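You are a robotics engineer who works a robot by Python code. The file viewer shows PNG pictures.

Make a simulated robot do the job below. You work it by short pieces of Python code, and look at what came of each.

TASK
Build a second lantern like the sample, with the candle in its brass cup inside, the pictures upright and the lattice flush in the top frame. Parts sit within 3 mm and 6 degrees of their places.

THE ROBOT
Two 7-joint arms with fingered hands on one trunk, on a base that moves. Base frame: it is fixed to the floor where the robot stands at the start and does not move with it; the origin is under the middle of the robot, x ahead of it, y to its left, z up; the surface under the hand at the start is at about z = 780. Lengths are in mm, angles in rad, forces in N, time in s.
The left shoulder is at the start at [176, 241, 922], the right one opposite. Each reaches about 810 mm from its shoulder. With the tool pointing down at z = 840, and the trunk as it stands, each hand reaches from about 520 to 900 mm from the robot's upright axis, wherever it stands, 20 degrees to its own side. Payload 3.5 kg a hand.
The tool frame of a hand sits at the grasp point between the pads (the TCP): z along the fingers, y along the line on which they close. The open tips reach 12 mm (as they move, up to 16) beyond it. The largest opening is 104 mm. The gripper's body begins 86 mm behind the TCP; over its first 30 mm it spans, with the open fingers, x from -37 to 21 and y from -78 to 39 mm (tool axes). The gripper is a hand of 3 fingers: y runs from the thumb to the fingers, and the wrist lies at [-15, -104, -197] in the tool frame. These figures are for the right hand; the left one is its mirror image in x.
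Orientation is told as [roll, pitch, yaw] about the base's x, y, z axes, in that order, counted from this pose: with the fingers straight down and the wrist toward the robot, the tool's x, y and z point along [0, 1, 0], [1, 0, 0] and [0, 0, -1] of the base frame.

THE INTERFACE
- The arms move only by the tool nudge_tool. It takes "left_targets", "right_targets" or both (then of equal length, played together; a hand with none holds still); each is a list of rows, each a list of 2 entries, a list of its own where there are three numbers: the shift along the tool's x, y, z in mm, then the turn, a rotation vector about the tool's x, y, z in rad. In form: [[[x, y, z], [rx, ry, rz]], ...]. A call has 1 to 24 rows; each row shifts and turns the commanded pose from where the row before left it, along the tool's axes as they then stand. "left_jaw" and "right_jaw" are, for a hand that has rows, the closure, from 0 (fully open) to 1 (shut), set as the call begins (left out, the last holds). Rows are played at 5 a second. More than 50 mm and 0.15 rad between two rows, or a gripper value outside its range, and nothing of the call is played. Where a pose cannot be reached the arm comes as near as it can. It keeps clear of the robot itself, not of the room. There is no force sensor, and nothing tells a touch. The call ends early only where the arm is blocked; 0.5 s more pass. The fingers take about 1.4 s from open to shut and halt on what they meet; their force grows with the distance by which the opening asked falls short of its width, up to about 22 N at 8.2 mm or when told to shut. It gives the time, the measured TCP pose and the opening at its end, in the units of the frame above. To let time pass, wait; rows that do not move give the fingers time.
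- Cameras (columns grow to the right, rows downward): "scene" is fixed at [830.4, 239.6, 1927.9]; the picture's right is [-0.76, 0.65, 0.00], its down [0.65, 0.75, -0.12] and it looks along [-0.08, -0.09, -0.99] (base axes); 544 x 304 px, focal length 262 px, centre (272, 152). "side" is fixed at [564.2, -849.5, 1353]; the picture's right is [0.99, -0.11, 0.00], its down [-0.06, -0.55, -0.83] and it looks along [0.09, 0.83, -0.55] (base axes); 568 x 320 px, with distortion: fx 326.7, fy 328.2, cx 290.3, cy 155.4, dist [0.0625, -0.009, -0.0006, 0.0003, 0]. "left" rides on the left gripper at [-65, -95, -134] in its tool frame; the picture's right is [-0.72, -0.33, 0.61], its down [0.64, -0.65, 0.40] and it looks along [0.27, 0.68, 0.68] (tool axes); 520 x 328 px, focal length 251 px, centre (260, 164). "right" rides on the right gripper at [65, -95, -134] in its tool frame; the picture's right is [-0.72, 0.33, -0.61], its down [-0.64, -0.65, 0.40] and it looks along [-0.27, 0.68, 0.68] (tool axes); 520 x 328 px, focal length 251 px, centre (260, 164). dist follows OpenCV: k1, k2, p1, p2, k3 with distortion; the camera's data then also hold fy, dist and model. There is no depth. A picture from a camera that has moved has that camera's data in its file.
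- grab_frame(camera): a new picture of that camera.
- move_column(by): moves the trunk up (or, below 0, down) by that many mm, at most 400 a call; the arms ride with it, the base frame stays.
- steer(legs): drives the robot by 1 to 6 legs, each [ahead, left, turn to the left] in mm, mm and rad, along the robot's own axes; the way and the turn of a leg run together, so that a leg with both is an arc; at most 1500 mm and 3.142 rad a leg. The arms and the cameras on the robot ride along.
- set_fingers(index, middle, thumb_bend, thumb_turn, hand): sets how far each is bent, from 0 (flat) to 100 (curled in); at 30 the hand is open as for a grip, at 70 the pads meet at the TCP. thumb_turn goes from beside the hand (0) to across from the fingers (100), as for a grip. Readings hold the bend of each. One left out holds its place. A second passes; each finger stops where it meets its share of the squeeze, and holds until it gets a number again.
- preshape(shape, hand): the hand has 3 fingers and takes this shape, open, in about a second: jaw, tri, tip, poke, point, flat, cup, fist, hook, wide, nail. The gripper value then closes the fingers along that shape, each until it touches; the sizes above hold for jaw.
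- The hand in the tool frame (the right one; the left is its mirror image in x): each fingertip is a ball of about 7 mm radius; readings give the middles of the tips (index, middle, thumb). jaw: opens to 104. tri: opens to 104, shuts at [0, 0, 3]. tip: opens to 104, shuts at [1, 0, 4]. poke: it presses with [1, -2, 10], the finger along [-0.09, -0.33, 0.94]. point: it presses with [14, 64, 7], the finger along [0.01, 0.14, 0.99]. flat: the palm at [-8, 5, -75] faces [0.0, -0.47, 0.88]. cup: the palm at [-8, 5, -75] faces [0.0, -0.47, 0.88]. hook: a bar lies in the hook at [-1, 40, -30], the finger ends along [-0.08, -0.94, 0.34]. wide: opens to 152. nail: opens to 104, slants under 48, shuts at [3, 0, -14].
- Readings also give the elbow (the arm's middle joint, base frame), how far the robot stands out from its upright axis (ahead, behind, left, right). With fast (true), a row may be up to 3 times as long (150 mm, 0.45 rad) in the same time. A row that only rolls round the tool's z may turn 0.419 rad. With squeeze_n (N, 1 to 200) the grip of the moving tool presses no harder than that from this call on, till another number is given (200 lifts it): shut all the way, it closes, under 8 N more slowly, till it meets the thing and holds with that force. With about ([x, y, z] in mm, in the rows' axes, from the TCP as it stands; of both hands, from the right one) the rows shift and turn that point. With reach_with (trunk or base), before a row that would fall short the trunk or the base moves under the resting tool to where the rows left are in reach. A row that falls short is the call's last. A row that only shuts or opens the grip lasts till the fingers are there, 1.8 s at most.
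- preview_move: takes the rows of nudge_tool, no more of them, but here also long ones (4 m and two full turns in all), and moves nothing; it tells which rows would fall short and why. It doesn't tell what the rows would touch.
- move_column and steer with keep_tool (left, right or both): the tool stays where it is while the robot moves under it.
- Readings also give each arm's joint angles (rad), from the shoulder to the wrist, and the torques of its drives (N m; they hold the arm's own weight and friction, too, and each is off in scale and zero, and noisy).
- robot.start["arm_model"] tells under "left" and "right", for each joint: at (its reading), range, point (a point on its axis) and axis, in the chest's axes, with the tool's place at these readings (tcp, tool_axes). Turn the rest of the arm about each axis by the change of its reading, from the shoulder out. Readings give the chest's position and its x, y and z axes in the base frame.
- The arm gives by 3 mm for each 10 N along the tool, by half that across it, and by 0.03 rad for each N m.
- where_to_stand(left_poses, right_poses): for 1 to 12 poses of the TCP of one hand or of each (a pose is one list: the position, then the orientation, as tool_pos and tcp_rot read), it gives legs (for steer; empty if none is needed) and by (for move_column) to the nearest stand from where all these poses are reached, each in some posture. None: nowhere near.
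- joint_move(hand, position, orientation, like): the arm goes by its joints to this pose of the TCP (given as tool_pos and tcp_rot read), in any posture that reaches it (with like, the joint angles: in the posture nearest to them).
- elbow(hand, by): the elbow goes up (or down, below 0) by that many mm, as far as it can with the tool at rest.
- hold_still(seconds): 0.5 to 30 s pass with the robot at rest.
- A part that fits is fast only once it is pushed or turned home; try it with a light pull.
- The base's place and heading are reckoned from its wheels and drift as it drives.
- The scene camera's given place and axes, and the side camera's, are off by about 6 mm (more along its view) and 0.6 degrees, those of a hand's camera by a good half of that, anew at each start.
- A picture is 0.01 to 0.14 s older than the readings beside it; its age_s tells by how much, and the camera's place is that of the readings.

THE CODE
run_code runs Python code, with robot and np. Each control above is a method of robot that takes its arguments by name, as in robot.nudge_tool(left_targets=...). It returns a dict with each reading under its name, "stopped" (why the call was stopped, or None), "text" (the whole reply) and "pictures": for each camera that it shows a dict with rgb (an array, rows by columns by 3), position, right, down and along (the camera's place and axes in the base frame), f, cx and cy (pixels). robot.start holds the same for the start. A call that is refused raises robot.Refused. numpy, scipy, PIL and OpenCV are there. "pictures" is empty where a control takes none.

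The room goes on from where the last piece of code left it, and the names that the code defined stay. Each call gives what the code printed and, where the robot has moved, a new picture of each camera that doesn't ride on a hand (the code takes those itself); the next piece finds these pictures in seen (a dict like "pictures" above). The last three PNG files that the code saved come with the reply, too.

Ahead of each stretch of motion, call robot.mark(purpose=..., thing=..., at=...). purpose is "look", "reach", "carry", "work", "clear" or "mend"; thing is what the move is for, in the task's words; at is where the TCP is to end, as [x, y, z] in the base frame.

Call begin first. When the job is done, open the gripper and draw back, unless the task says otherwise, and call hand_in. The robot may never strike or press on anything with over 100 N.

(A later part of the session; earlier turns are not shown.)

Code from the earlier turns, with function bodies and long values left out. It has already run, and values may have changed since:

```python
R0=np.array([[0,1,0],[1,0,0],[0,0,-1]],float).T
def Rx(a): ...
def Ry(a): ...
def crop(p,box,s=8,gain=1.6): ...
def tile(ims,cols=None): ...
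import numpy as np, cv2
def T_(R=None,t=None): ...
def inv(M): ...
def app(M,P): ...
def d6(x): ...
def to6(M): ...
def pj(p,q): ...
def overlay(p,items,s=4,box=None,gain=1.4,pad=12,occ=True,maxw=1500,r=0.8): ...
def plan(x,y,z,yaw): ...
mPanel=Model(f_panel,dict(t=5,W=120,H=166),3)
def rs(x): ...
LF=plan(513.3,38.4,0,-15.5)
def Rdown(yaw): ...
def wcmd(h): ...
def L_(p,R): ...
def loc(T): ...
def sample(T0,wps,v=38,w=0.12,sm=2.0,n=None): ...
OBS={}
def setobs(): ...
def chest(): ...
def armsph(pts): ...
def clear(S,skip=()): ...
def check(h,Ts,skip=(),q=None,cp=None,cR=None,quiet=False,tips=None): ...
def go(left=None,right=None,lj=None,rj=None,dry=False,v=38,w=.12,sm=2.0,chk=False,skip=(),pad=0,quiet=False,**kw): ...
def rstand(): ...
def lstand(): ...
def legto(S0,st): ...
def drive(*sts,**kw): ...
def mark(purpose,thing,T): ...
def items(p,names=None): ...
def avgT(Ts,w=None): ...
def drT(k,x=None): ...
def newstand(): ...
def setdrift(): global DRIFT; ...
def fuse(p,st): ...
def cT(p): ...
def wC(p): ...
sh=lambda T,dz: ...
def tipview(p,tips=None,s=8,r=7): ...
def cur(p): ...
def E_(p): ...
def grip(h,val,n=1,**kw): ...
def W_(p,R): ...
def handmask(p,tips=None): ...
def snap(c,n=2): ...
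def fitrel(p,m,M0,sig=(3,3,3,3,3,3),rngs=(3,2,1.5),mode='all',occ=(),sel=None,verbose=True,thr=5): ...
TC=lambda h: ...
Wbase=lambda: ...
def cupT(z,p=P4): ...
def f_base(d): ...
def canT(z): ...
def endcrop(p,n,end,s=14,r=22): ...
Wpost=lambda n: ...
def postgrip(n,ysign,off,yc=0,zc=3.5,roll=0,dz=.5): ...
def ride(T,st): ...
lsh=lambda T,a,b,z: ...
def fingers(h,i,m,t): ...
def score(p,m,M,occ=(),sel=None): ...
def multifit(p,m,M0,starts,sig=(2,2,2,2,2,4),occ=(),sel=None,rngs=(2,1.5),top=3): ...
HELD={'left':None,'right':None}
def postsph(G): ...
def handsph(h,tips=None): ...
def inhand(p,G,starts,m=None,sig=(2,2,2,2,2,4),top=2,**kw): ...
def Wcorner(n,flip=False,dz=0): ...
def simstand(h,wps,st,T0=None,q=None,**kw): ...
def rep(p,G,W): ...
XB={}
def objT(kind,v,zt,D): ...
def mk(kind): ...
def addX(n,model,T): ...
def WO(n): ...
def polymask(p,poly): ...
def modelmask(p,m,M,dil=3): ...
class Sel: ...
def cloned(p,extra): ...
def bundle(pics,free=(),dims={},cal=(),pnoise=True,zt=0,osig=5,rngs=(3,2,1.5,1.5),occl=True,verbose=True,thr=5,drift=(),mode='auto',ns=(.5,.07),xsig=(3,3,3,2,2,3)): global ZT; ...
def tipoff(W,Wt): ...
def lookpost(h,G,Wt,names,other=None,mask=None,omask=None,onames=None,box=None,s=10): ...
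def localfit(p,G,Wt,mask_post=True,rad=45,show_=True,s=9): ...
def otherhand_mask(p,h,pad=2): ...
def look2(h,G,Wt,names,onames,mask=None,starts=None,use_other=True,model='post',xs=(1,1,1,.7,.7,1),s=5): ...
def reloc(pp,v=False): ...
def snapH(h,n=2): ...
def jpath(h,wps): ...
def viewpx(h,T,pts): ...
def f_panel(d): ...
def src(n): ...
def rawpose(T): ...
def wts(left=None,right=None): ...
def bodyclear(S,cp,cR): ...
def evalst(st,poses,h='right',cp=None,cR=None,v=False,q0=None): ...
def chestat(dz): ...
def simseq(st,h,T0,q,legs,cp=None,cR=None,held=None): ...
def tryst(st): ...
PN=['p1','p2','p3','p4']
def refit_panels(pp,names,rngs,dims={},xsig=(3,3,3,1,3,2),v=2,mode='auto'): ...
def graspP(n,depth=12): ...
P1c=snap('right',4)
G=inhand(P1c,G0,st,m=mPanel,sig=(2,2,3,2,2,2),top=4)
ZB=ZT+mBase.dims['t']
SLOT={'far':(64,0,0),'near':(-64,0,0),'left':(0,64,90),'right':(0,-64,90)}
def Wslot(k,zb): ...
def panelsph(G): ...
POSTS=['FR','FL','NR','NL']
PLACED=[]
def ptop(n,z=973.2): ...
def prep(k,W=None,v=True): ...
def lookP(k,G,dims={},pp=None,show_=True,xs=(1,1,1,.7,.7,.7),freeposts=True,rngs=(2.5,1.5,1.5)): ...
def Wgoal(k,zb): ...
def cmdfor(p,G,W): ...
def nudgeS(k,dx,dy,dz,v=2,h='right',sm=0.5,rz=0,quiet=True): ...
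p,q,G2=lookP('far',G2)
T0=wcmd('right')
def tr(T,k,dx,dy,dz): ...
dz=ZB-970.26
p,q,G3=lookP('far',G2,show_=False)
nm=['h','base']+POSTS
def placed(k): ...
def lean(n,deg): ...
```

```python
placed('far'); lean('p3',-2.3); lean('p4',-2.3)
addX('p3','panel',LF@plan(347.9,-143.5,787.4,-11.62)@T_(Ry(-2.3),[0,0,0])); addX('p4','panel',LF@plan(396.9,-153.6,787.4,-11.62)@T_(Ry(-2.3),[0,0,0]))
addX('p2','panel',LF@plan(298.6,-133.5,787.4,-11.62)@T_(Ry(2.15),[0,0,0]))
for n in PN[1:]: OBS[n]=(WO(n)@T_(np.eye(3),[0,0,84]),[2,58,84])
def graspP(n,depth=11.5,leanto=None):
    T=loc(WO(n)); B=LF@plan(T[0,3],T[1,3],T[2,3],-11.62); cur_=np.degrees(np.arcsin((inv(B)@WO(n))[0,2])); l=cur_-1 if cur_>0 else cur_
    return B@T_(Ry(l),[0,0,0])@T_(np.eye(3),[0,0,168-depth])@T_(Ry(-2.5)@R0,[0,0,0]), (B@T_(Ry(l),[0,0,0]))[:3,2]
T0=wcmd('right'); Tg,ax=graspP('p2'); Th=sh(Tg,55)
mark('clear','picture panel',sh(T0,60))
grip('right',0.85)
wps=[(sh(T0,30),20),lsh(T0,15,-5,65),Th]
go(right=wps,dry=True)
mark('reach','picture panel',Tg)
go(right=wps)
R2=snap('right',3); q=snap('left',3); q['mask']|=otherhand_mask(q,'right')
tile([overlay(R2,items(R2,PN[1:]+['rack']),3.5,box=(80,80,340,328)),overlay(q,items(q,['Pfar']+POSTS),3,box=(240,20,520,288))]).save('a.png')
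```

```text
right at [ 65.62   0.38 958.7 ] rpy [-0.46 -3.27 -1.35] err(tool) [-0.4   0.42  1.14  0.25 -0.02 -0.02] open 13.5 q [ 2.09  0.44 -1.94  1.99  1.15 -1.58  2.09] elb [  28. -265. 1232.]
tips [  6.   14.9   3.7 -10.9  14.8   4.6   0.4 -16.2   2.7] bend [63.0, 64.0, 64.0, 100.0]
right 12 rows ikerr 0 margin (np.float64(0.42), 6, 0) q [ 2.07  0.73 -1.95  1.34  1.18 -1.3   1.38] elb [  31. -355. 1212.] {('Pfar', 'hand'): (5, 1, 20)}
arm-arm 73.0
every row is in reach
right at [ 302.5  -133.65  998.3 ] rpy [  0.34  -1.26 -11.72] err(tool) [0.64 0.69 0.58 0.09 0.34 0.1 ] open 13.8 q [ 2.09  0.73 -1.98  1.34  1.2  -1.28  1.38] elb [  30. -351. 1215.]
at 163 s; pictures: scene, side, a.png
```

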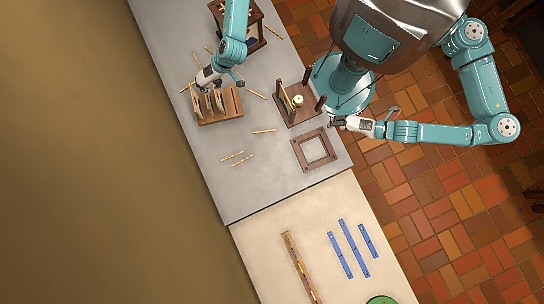

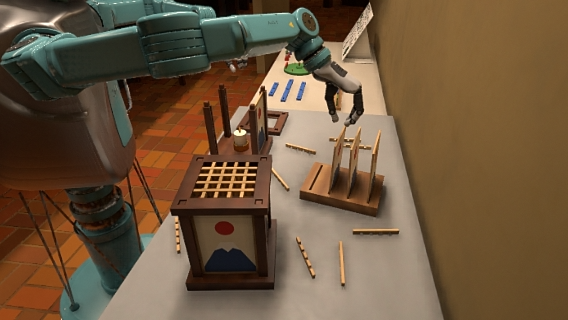

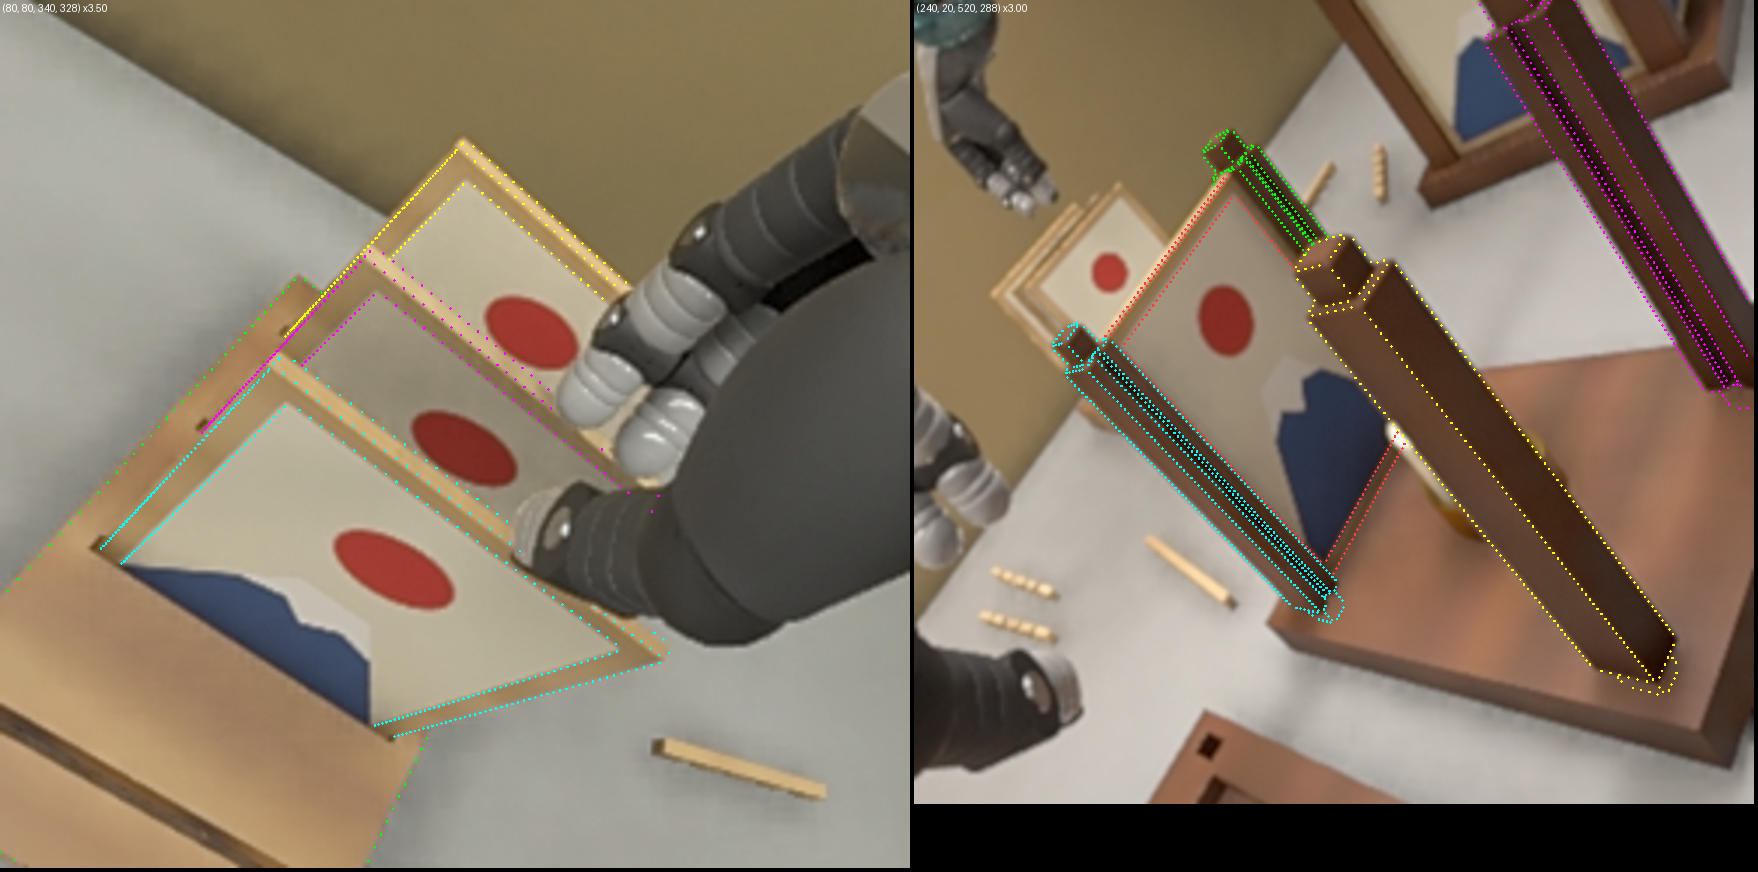

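```python
go(right=[(Tg,14)])
grip('right',1.0,squeeze_n=15)
Gn=d6(np.array([0,-.8,0,3.3,0.3,-1.0]))@T_(R0.T,[0,0,0])@T_(np.eye(3),[0,0,-156.5])
def carryP(n,k,Tg,ax,G):
    OBS.pop(n,None); HELD['right']=panelsph(G); Th=Wslot(k,996)@inv(G); T1=Tg.copy(); T1[:3,3]+=ax*32; a=loc(Tg)[:3,3]; e=loc(Th)[:3,3]; y=SLOT[k][2]
    def mid(f,z,fy): return L_(list(a[:2]*(1-f)+e[:2]*f)+[z],Rdown(-11.6+(y+11.6)*fy)@Rx(-3))
    return [(T1,14),mid(.05,1050,0),mid(.35,1150,.3),mid(.7,1165,.8),sh(Th,6),(Th,8)]
wps=carryP('p2','right',Tg,ax,Gn)
go(right=wps,dry=True)
```

```text
right at [ 301.85 -133.21  942.3 ] rpy [  0.23  -1.32 -11.78] err(tool) [ 0.94 -0.05  1.57  0.03  0.23  0.16] open 13.8 q [ 2.    0.73 -2.02  1.35  1.14 -1.2   1.47] elb [  33. -350. 1194.]
right at [ 301.76 -133.24  942.4 ] rpy [  0.29  -1.32 -11.78] err(tool) [ 0.89 -0.14  1.47  0.03  0.28  0.16] open 1.0 q [ 2.    0.73 -2.02  1.35  1.14 -1.2   1.47] elb [  33. -350. 1194.]
tips [  6.8   6.1   4.4 -10.6   6.3   2.6   0.6  -6.9   2.5] bend [70.0, 70.0, 69.0, 100.0]
right 22 rows ikerr 0 margin (np.float64(0.51), 4, 21) q [ 2.19  1.   -1.4   2.    1.99 -1.24  0.07] elb [   0. -435. 1230.] {('table', 'hand'): (10, 0, 21), ('p3', 'hand'): (10, 0, 11), ('rack', 'hand'): (-20, 0, 21), ('FR', 'hand'): (10, 21, 21), ('NR', 'hand'): (10, 21, 37), ('Pfar', 'hand'): (26, 21, 21)}
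arm-arm 212.0
every row is in reach
at 166 s; pictures: scene, side
```

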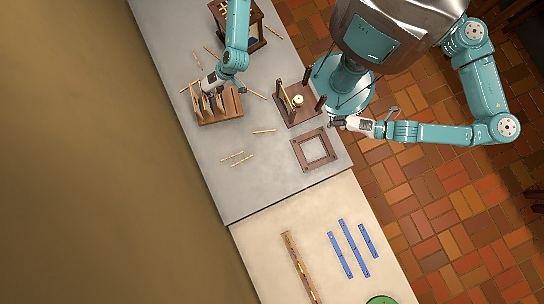

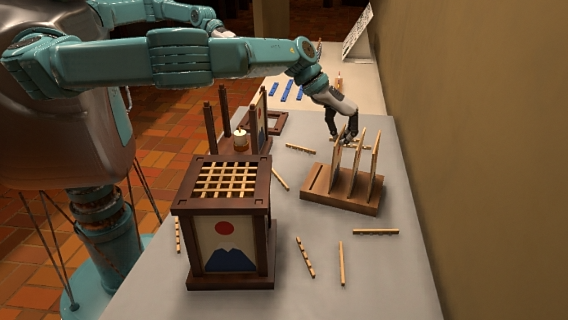

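```python
mark('carry','picture panel',Wslot('right',ZB)@inv(Gn))
go(right=wps)
def firstlook(k,Gn):
    p=snap('right',4); q=snap('left',4); q['mask']|=otherhand_mask(q,'right'); p['mask']|=otherhand_mask(p,'left')
    st=[[0,0,z,rx,ry,rz] for z in(-1.5,1) for rx in(-2.5,-1.2,0,1.2,2.5) for ry in(-1,1) for rz in(-1,1)]
    G=inhand(p,Gn,st,m=mPanel,sig=(2,2,3,2,2,2),top=2)
    r=lookP(k,G,pp=(p,q)); nm=['h','base']+POSTS+PLACED
    tile([overlay(p,items(p,nm),3,box=(60,100,340,328)),overlay(q,items(q,nm),3,box=(230,0,520,228))]).save('b.png'); return r
p,q,G1=firstlook('right',Gn)
```

```text
right at [   0.61  -62.86 1150.4 ] rpy [-0.52 -3.15 88.78] err(tool) [-0.58  0.22  2.17  0.15 -0.26  0.23] open 0.6 q [ 2.32  1.   -1.55  2.01  2.04 -1.18  0.04] elb [  -8. -441. 1243.]
329.7 [-0.3   0.53 -1.37  0.81  0.45  0.62]
329.6 [-0.3   0.53 -1.38  0.81  0.45  0.62]
fit 521:0.11 286:0.12 435:0.21 0 191:0.06 594:0.16 126:0.11 202:0.14 266:0.13 144:0.19 460:0.19 399:0.14 265:0.11 348:0.51 524:0.17
h [ 0.05  0.05 -0.03 -0.02  0.    0.05]±[0.12 0.12 0.12]; FR [ 0.15  0.06  0.09 -0.03  0.05 -0.02]±[0.13 0.16 0.23]; NR [-0.06  0.03 -0.4  -0.04 -0.08 -0.05]±[0.16 0.09 0.18]; ('n', 0) [-0.18  0.86  0.2   0.    0.04  0.01]; ('n', 1) [ 0.56 -0.35  0.72 -0.   -0.02  0.03]
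slip [ 0.02  0.05  0.09  0.   -0.04  0.04]
 corner -1: across -2.17  gap to tenon -0.04  z 994.7 | post top [ -0.26 -64.63]
 corner +1: across -0.01  gap to tenon 0.64  z 995.2 | post top [-0.59 63.31]
 panel in slot [ -1.51  -1.   994.97   0.26   0.9   -0.9 ]
at 171 s; pictures: scene, side, a.png, b.png
```

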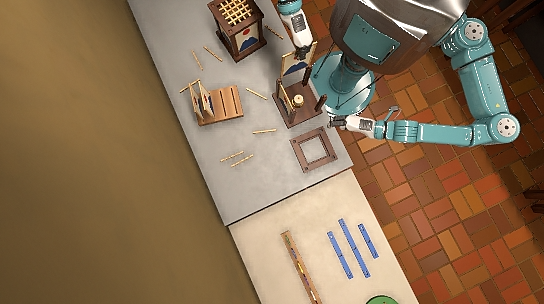

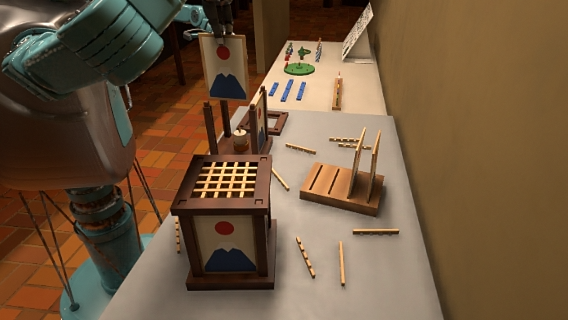

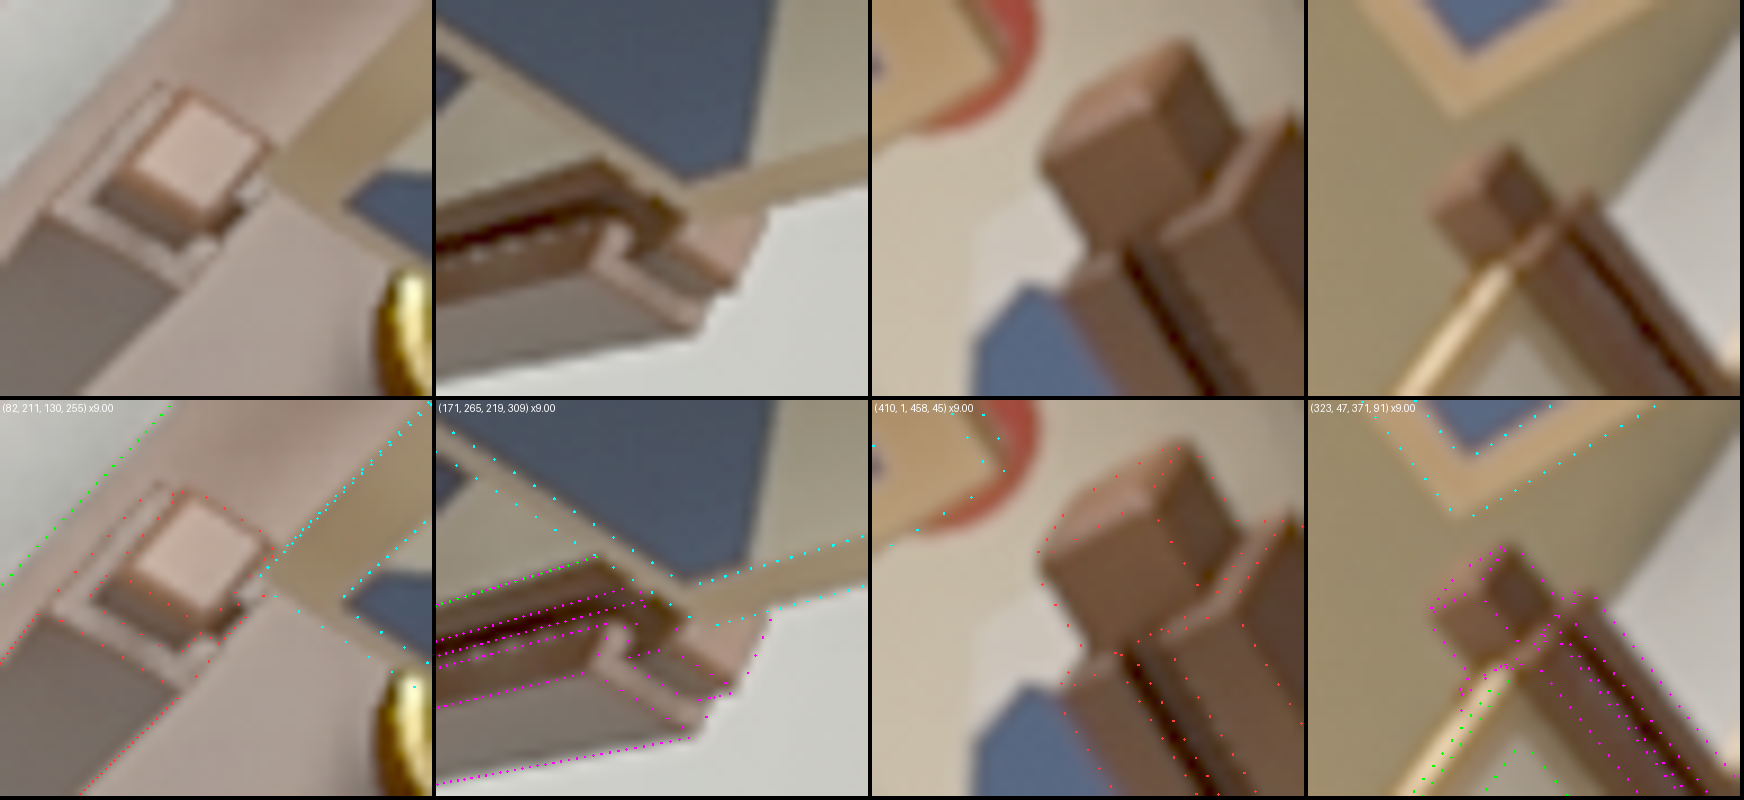

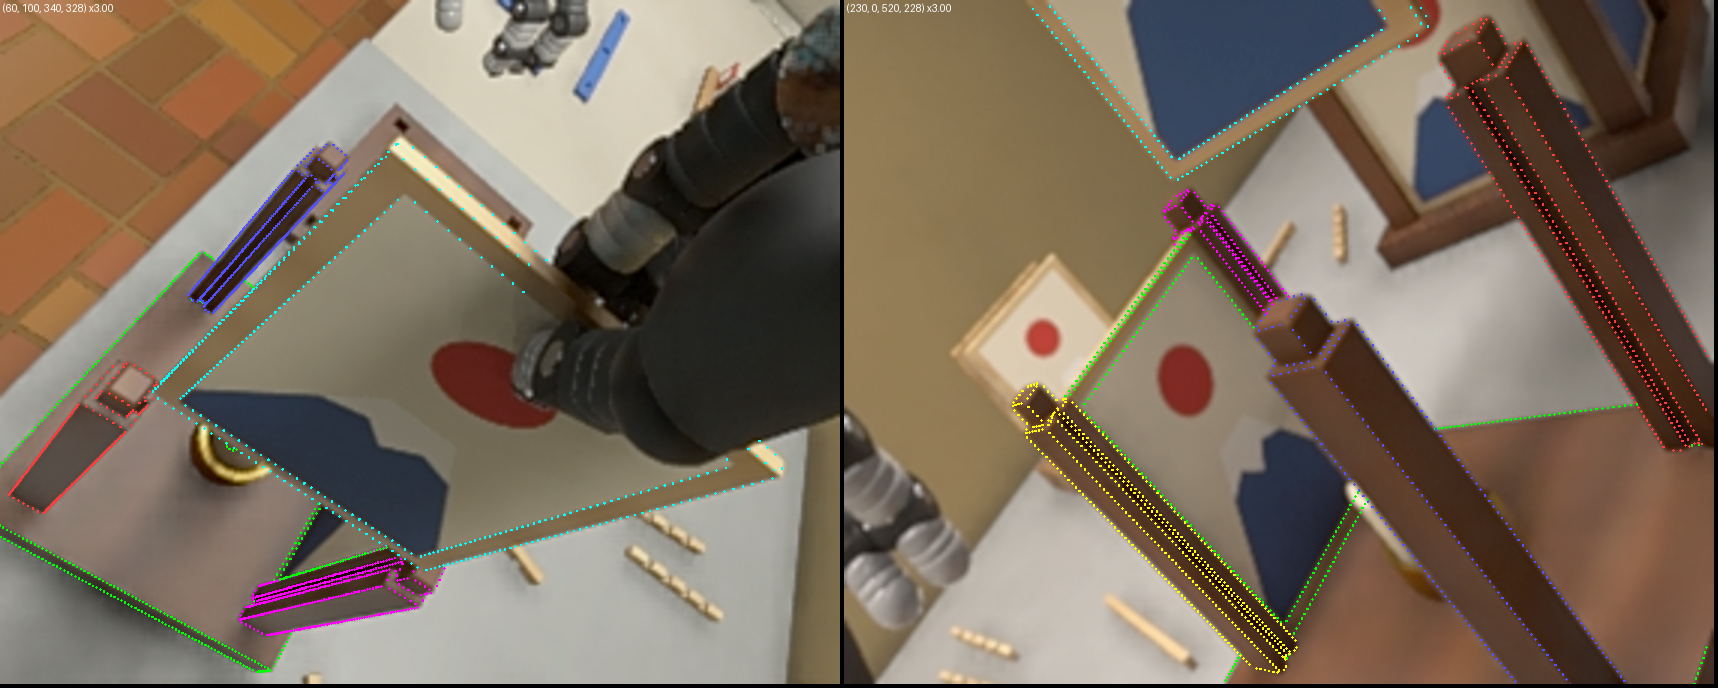

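```python
_lookP=lookP
def lookP(k,G,dims={},pp=None,show_=True,xs=(1,1,1,.7,.7,.7),rngs=(2.5,1.5,1.5),extra=()):
    if pp is None:
        p=snap('right',4); q=snap('left',4); q['mask']|=otherhand_mask(q,'right'); p['mask']|=otherhand_mask(p,'left')
    else: p,q=pp
    addX('h','panel',cur(p)@G); nm=['h','base']+POSTS+PLACED; pics=[(p,nm),(q,nm+['frame'])]
    bundle(pics,free=['h'],xsig=xs,verbose=False,rngs=rngs); addX('h','panel',WO('h'))
    bundle(pics,free=['h']+POSTS+PLACED,dims=dims,xsig=(.5,.5,.5,.3,.3,.5),verbose=False,rngs=(1.5,1.5))
    G2=inv(cur(p))@WO('h'); print('slip',to6(G2@inv(G)),'track',to6(inv(drT(p['stand'])@p['cmd'])@cur(p))); lookP.o=prep(k)[0]
    if show_:
        ims=[]; S=Wslot(k,978)
        for pic in(p,q):
            for s in(1,-1):
                u,v_=pj(pic,app(inv(wC(pic))@S,[0,s*58,0])).astype(int); u=int(np.clip(u,24,496)); v_=int(np.clip(v_,22,306)); bx=(u-24,v_-22,u+24,v_+22)
                ims.append((crop(pic,bx,8,2),overlay(pic,items(pic,nm),8,box=bx,gain=2)))
        tile([i[0] for i in ims]+[i[1] for i in ims],4).save('a.png')
    return p,q,G2
p,q,G1=lookP('right',G1,pp=(p,q),show_=False)
def Ehalf(p,f=.5):
    Cw=drT(p['stand'])@p['cmd']; e=to6(inv(Cw)@cur(p)); return lambda T: T@d6(-f*e)
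f=Ehalf(p); Ta=f(Wgoal('right',990)@inv(G1)); Tb=f(Wgoal('right',976.3)@inv(G1))
print(to6(inv(wcmd('right'))@Tb))
mark('work','picture panel',Wslot('right',ZB)@inv(G1))
go(right=[(Ta,3),(Tb,4)],sm=1)
p,q,G2=lookP('right',G1)
```

```text
slip [-0.01  0.04  0.07  0.01 -0.    0.02] track [-1.31  0.55  2.29  0.13 -0.23  0.19]
 corner -1: across -2.17  gap to tenon -0.02  z 994.8 | post top [ -0.06 -64.59]
 corner +1: across -0.15  gap to tenon 0.63  z 995.3 | post top [-0.32 63.36]
 panel in slot [ -1.35  -0.95 995.03   0.24   0.94  -0.87]
[ 0.41 -2.22 19.75 -0.88 -0.28 -0.89]
right at [  -1.07  -63.55 1134.1 ] rpy [-0.92 -4.35 89.81] err(tool) [ 0.73  0.83 -1.35 -0.18 -0.32  0.1 ] open 0.7 q [ 2.28  1.04 -1.56  2.05  2.01 -1.13  0.02] elb [  -8. -447. 1235.]
slip [-0.06 -0.09 -0.88 -0.32 -0.31 -0.33] track [ 0.52  0.14 -0.65 -0.13 -0.45  0.05]
 corner -1: across 1.49  gap to tenon 0.41  z 979.6 | post top [ -0.27 -65.37]
 corner +1: across 1.35  gap to tenon -0.78  z 978.3 | post top [-1.05 61.6 ]
 panel in slot [  0.76  -1.29 978.95  -0.67  -0.5    0.46]
at 172 s; pictures: scene, side, a.png
```

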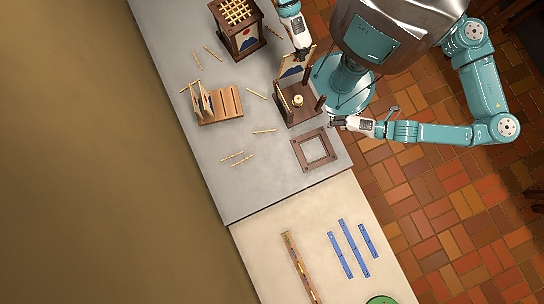

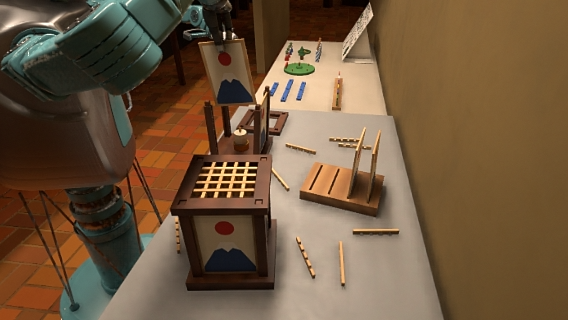

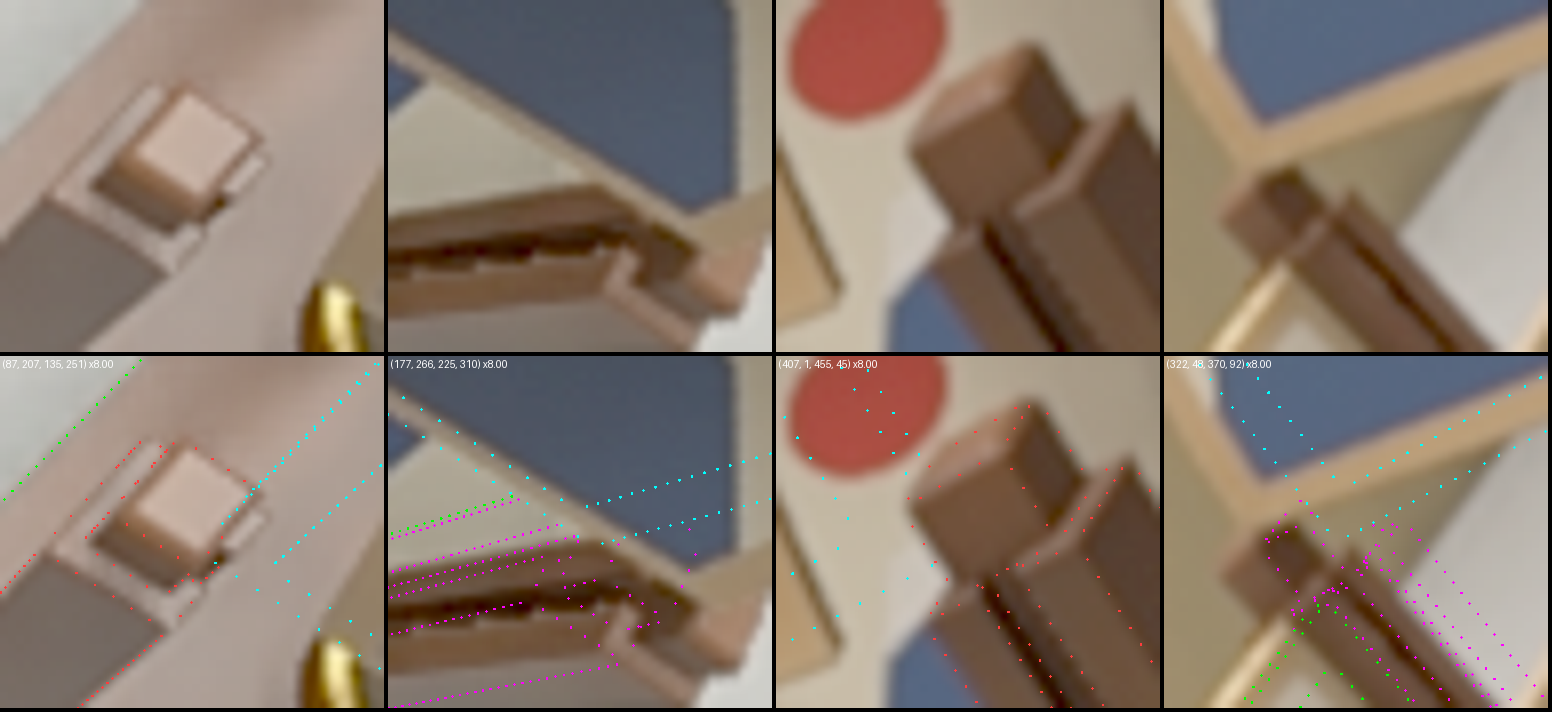

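```python
tile([crop(p,(60,100,340,328),3.2,1.8),crop(q,(230,0,520,260),2.8,1.8)]).save('b.png')
pd=snap('side',3); crop(pd,(180,20,300,180),6).save('c.png')
st=[[0,0,z,0,ry,0] for z in(-3,-1,1) for ry in np.arange(-10,10.1,1)]
Gs=inhand(p,G1,st,m=mPanel,sig=(2,2,3,2,2,2),top=3)
print(to6(inv(Wslot('right',0))@cur(p)@Gs))
overlay(p,[(mPanel,inv(TC('right'))@Gs)],3.2,box=(60,100,340,328)).save('a.png')
```

```text
327.1 [ 1.09 -0.13 -1.45 -0.23 -7.27  0.39]
327.1 [ 1.1  -0.14 -1.48 -0.23 -7.27  0.38]
327.1 [ 1.1  -0.13 -1.45 -0.23 -7.27  0.39]
[  0.24 -18.74 980.87  -7.56  -0.4   -0.77]
at 172 s; pictures: b.png, c.png, a.png
```

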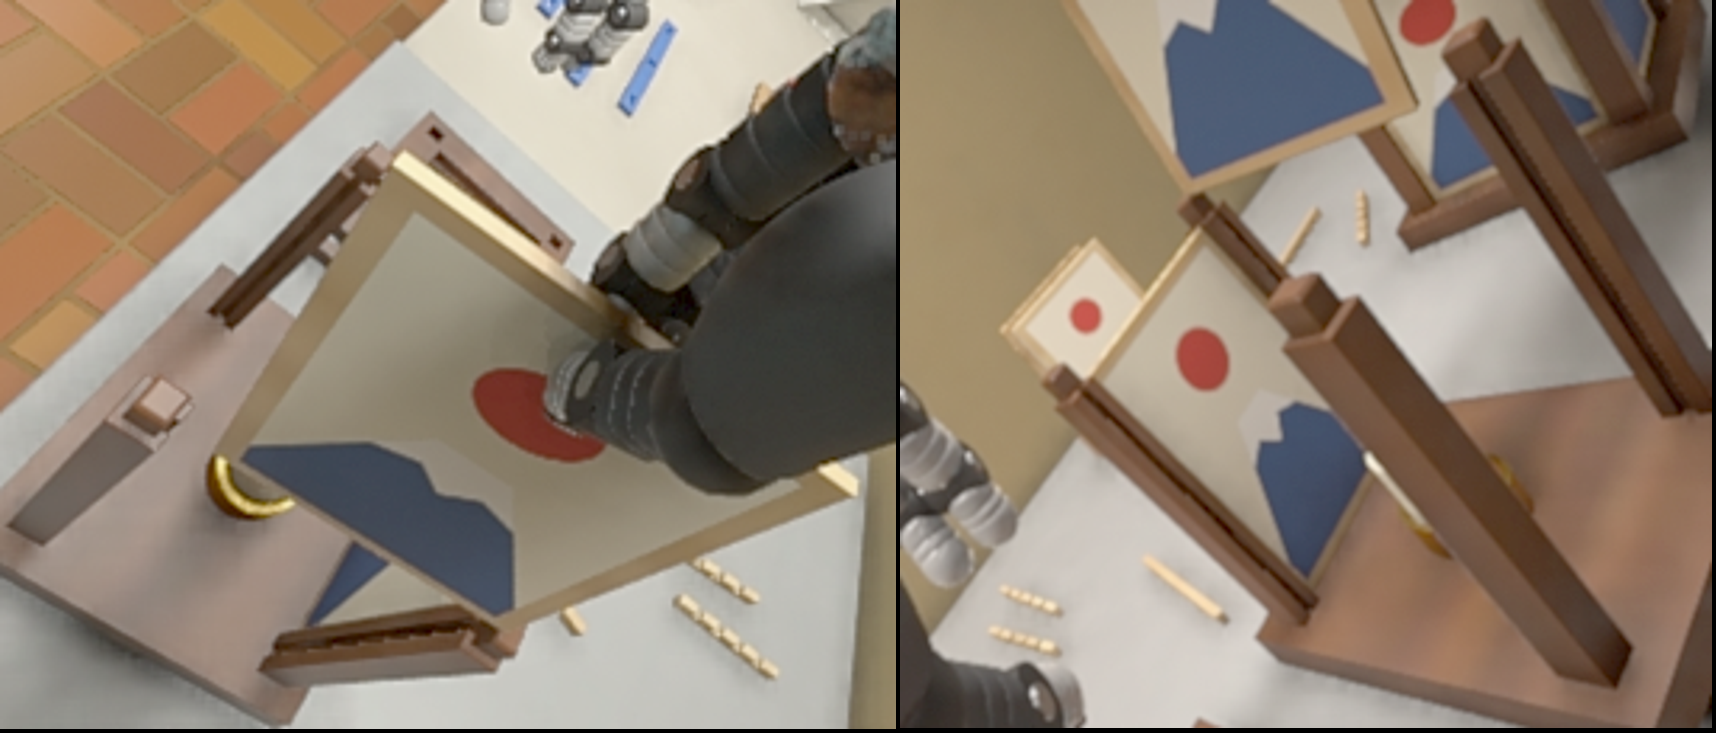

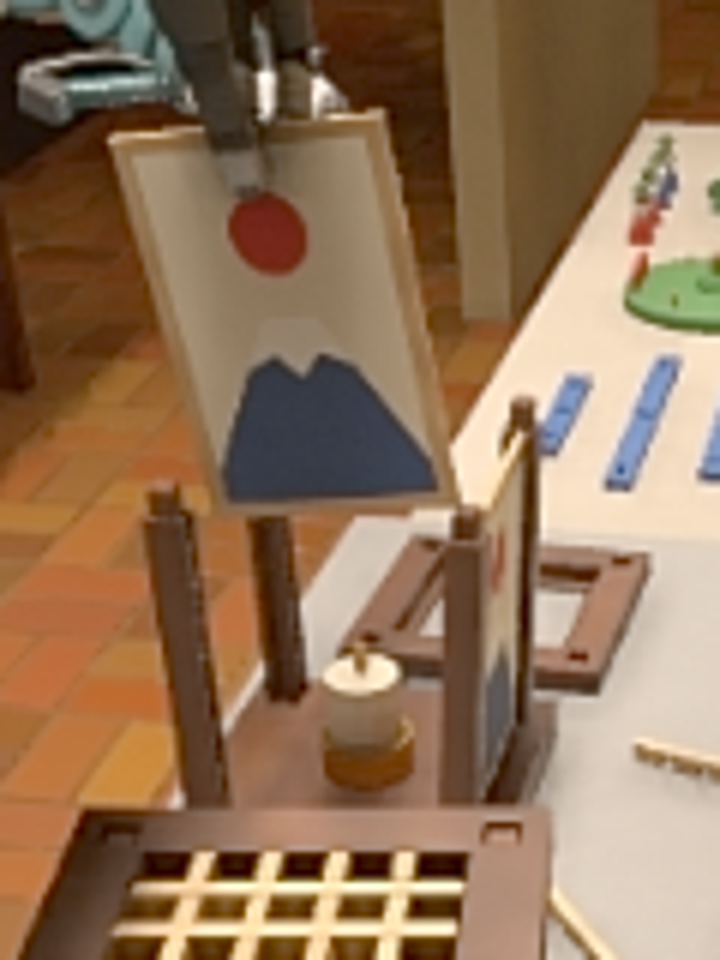

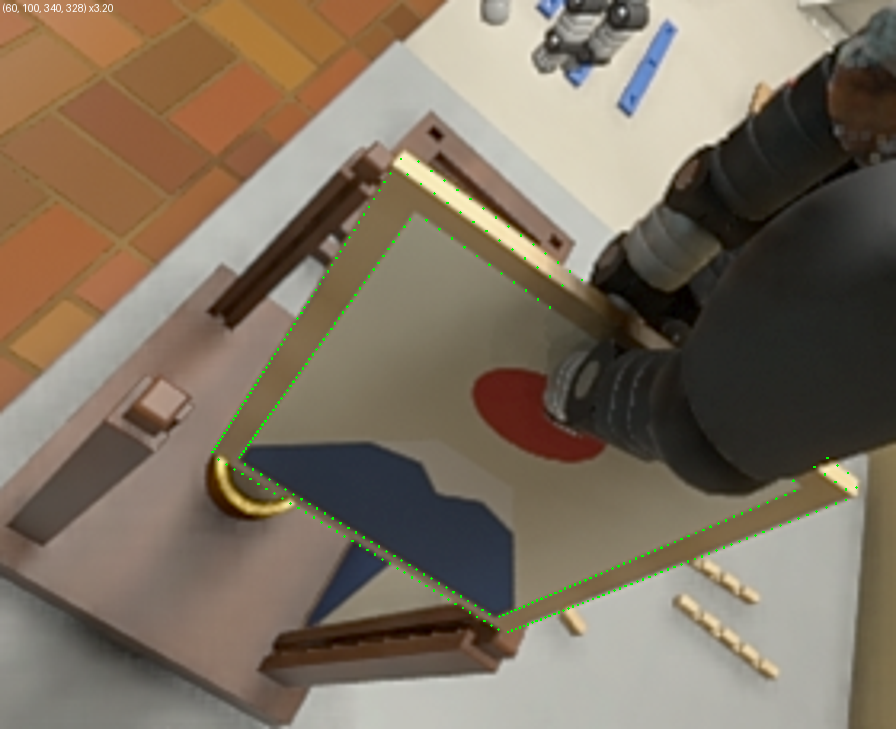

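```python
for n in POSTS: addX(n,'post',XB[n]) 
addX('Pfar','panel',Wslot('far',ZB))
T0=wcmd('right'); T1=tr(T0,'right',0,5,3)
T2=Wslot('right',992)@plan(-.3,-.5,0,0)@inv(Gs); print(to6(inv(T0)@T2))
Tm=T2.copy(); Tm[2,3]+=3
for T in sample(T0,[(T1,3),(Tm,5),(T2,3)],sm=1):
    P=inv(Wslot('right',0))@T@Gs; print(app(P,[0,-58,0]),app(P,[0,58,0]))
go(right=[(T1,3),(Tm,5),(T2,3)],dry=True,sm=1)
```

```text
[ -1.61   1.43 -12.94   0.28   7.15  -0.17]
[ -0.87 -74.51 987.92] [  0.55  40.59 973.56]
[ -0.87 -72.14 989.34] [  0.55  42.96 974.98]
[ -0.8  -69.48 990.6 ] [  0.47  45.8  977.71]
[ -0.63 -66.33 991.71] [  0.26  49.3  982.56]
[ -0.48 -63.09 992.98] [  0.04  52.79 987.67]
[ -0.35 -59.84 994.33] [ -0.2   56.15 992.79]
[ -0.3 -58.5 993.3] [ -0.3  57.5 993.3]
[ -0.3 -58.5 992. ] [ -0.3  57.5 992. ]
right 8 rows ikerr 0 margin (np.float64(0.45), 4, 0) q [ 2.2   1.01 -1.47  1.94  2.12 -1.21 -0.02] elb [   0. -437. 1227.] {('FR', 'hand'): (-2, 0, 21), ('NR', 'hand'): (-7, 1, 37), ('Pfar', 'hand'): (10, 0, 21)}
arm-arm 211.0
every row is in reach
at 172 s; pictures: scene, side
```

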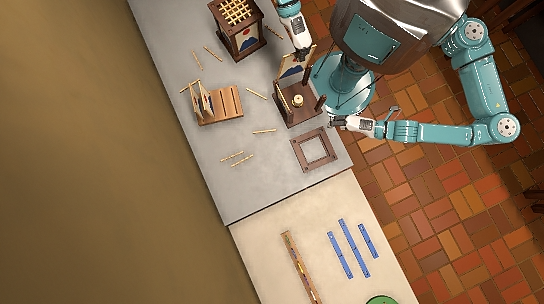

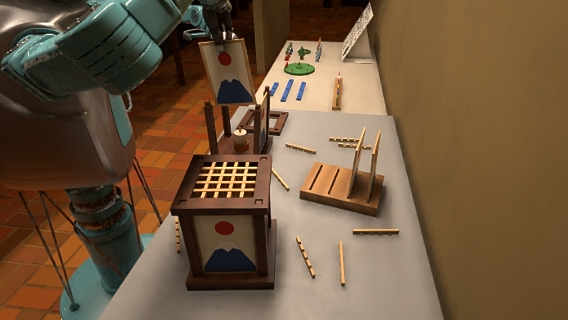

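```python
mark('mend','picture panel',T2)
go(right=[(T1,3),(Tm,5),(T2,3)],sm=1)
p,q,G1=firstlook('right',Gs)
```

```text
right at [   0.24  -64.84 1145.5 ] rpy [ 6.47 -3.9  89.92] err(tool) [ 0.89 -1.06  0.27 -0.01 -0.06  0.17] open 0.7 q [ 2.24  1.01 -1.53  1.94  2.14 -1.19 -0.03] elb [  -6. -439. 1231.]
302.4 [-0.44  0.01  0.64  0.08  2.51 -0.4 ]
302.4 [-0.45  0.03  0.7   0.07  2.51 -0.38]
slip [-0.04  0.18  0.37  0.02 -0.03  0.12] track [-1.48 -0.04  1.47 -0.05 -0.08  0.21]
 corner -1: across 0.44  gap to tenon 5.55  z 987.1 | post top [ -0.29 -64.94]
 corner +1: across -0.03  gap to tenon -4.42  z 991.9 | post top [-0.3  63.43]
 panel in slot [ -0.09   4.23 989.49   2.39   0.04   0.24]
at 174 s; pictures: scene, side, a.png, b.png
```

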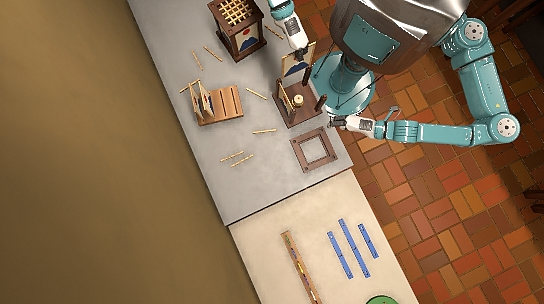

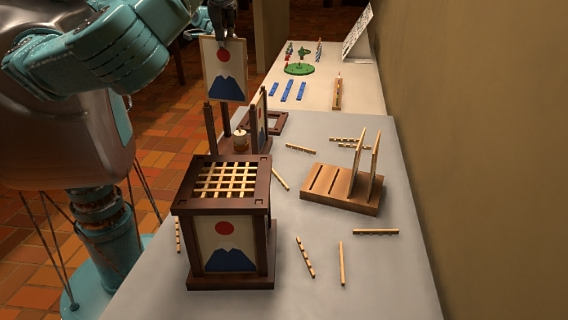

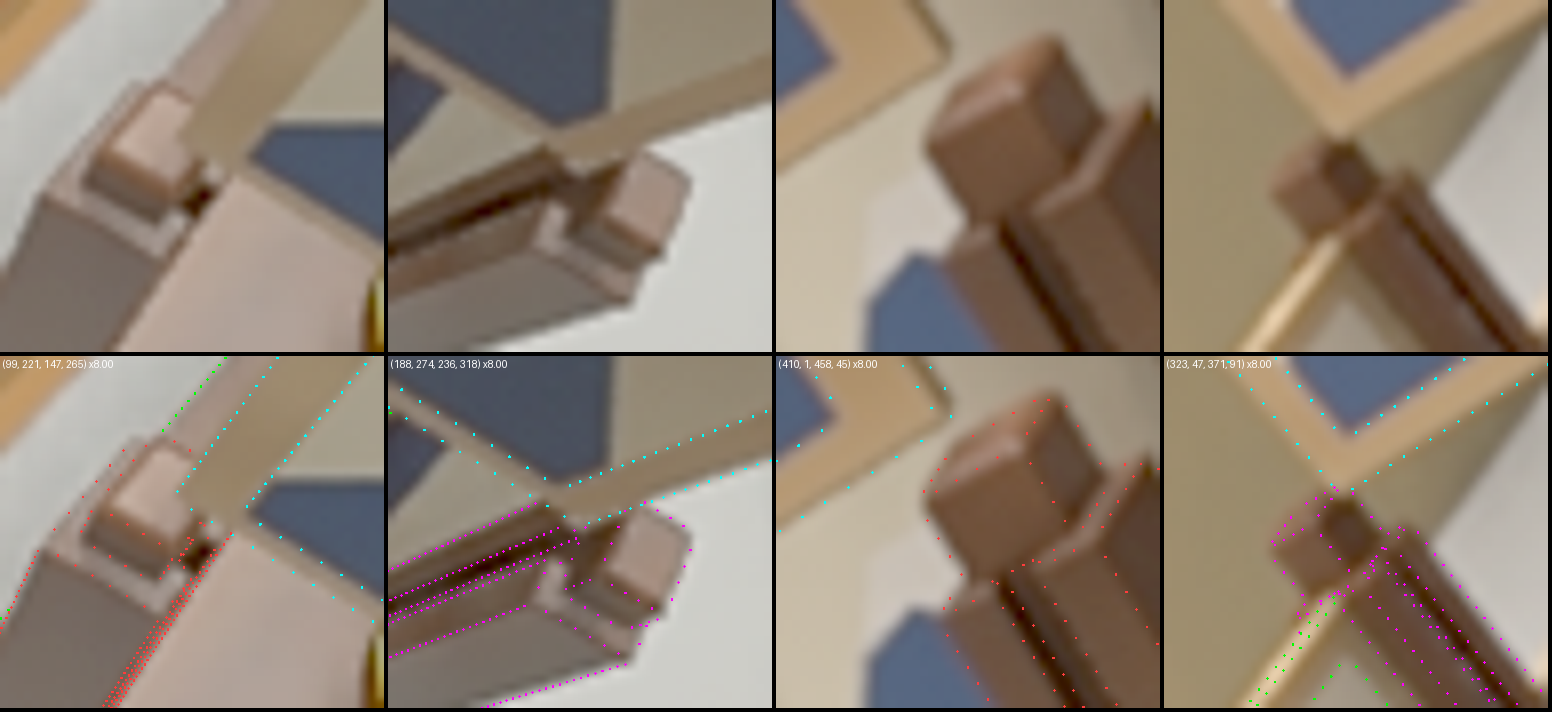

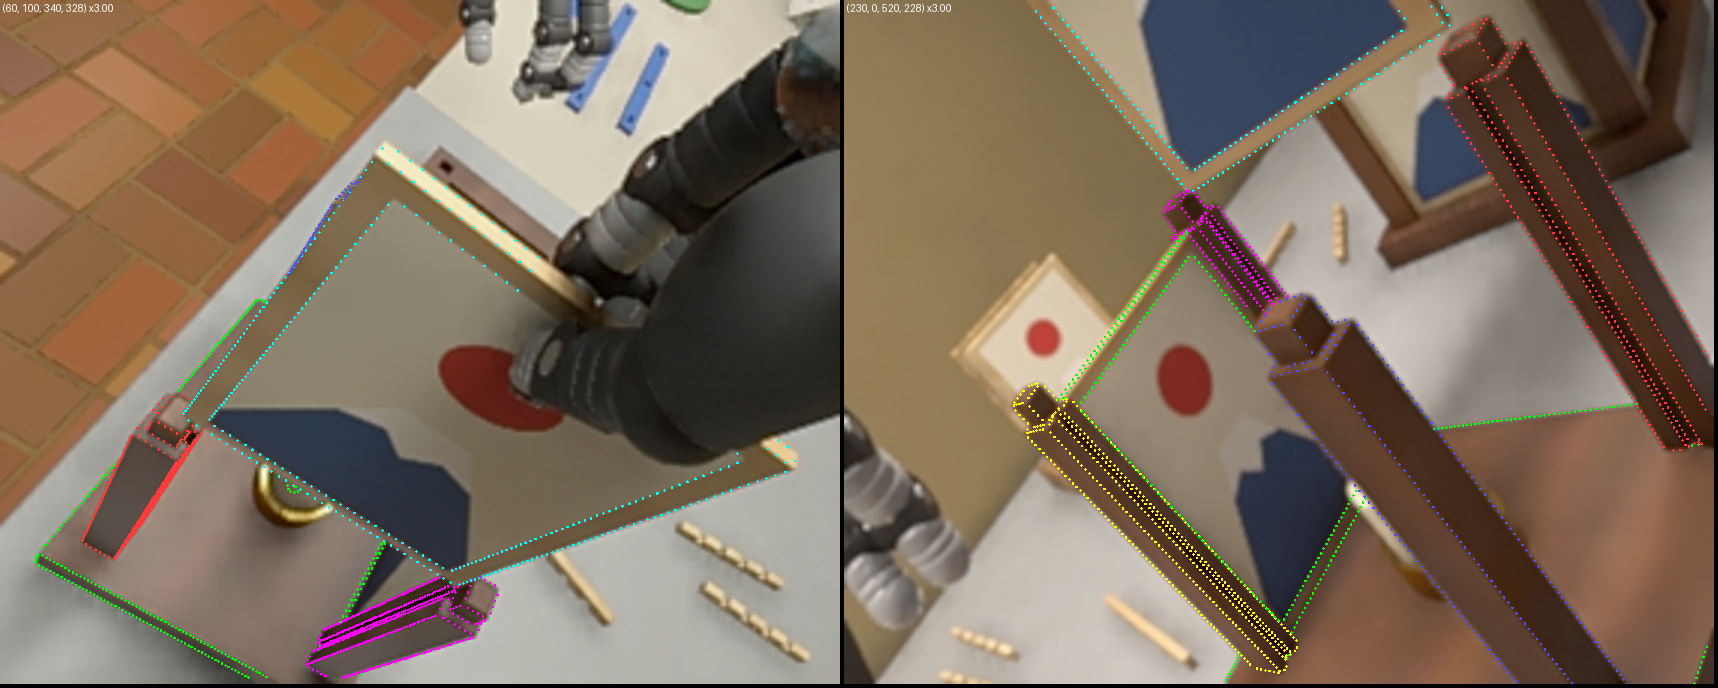

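```python
def PP_(k,x,y,z,roll=0,yaw=0,pit=0): return Wslot(k,0)@plan(x,y,z,yaw)@T_(Rx(roll)@Ry(pit),[0,0,0])
E=E_(p); Gi=inv(G1); k='right'
wps=[(E@PP_(k,-.3,2.0,987.0,2.39,.24)@Gi,2.5),(E@PP_(k,-.3,-2.3,986.8,2.39,.1)@Gi,2.5),(E@PP_(k,-.3,-2.3,982,2.0)@Gi,2.5),(E@PP_(k,-.3,-.75,976.8,0)@Gi,3)]
for T in sample(wcmd('right'),wps,sm=.7):
    P=inv(Wslot(k,0))@inv(E)@T@G1; print(app(P,[0,-58,0]),app(P,[0,58,0]))
mark('work','picture panel',Wslot('right',ZB)@inv(G1))
go(right=wps,sm=.7)
p,q,G2=lookP('right',G1)
```

```text
[  0.06 -54.72 985.95] [ -0.42  61.18 990.79]
[ -0.07 -56.5  984.59] [ -0.52  59.4  989.43]
[ -0.15 -58.87 984.45] [ -0.45  57.03 989.28]
[ -0.22 -60.25 983.47] [ -0.38  55.65 988.15]
[ -0.27 -60.26 981.32] [ -0.33  55.66 985.61]
[ -0.3  -60.08 979.57] [ -0.3   55.87 983.11]
[ -0.3  -59.58 978.5 ] [ -0.3  56.4 980.7]
[ -0.3  -59.07 977.45] [ -0.3   56.92 978.3 ]
[ -0.3  -58.75 976.8 ] [ -0.3   57.25 976.8 ]
right at [   1.16  -64.06 1131.9 ] rpy [ 4.24 -4.01 90.1 ] err(tool) [-1.58 -0.02  1.18 -0.06  0.11 -0.08] open 0.9 q [ 2.24  1.03 -1.56  2.    2.09 -1.14 -0.02] elb [  -5. -445. 1232.]
slip [-0.01 -0.1  -0.1   0.14 -0.06 -0.18] track [-1.61  0.2   1.57 -0.15  0.14 -0.06]
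 corner -1: across 0.56  gap to tenon 0.68  z 976.7 | post top [ -0.24 -64.94]
 corner +1: across -0.26  gap to tenon 0.72  z 977.0 | post top [-0.36 63.81]
 panel in slot [ -0.14  -0.59 976.85   0.13  -0.01   0.46]
at 177 s; pictures: scene, side, a.png
```

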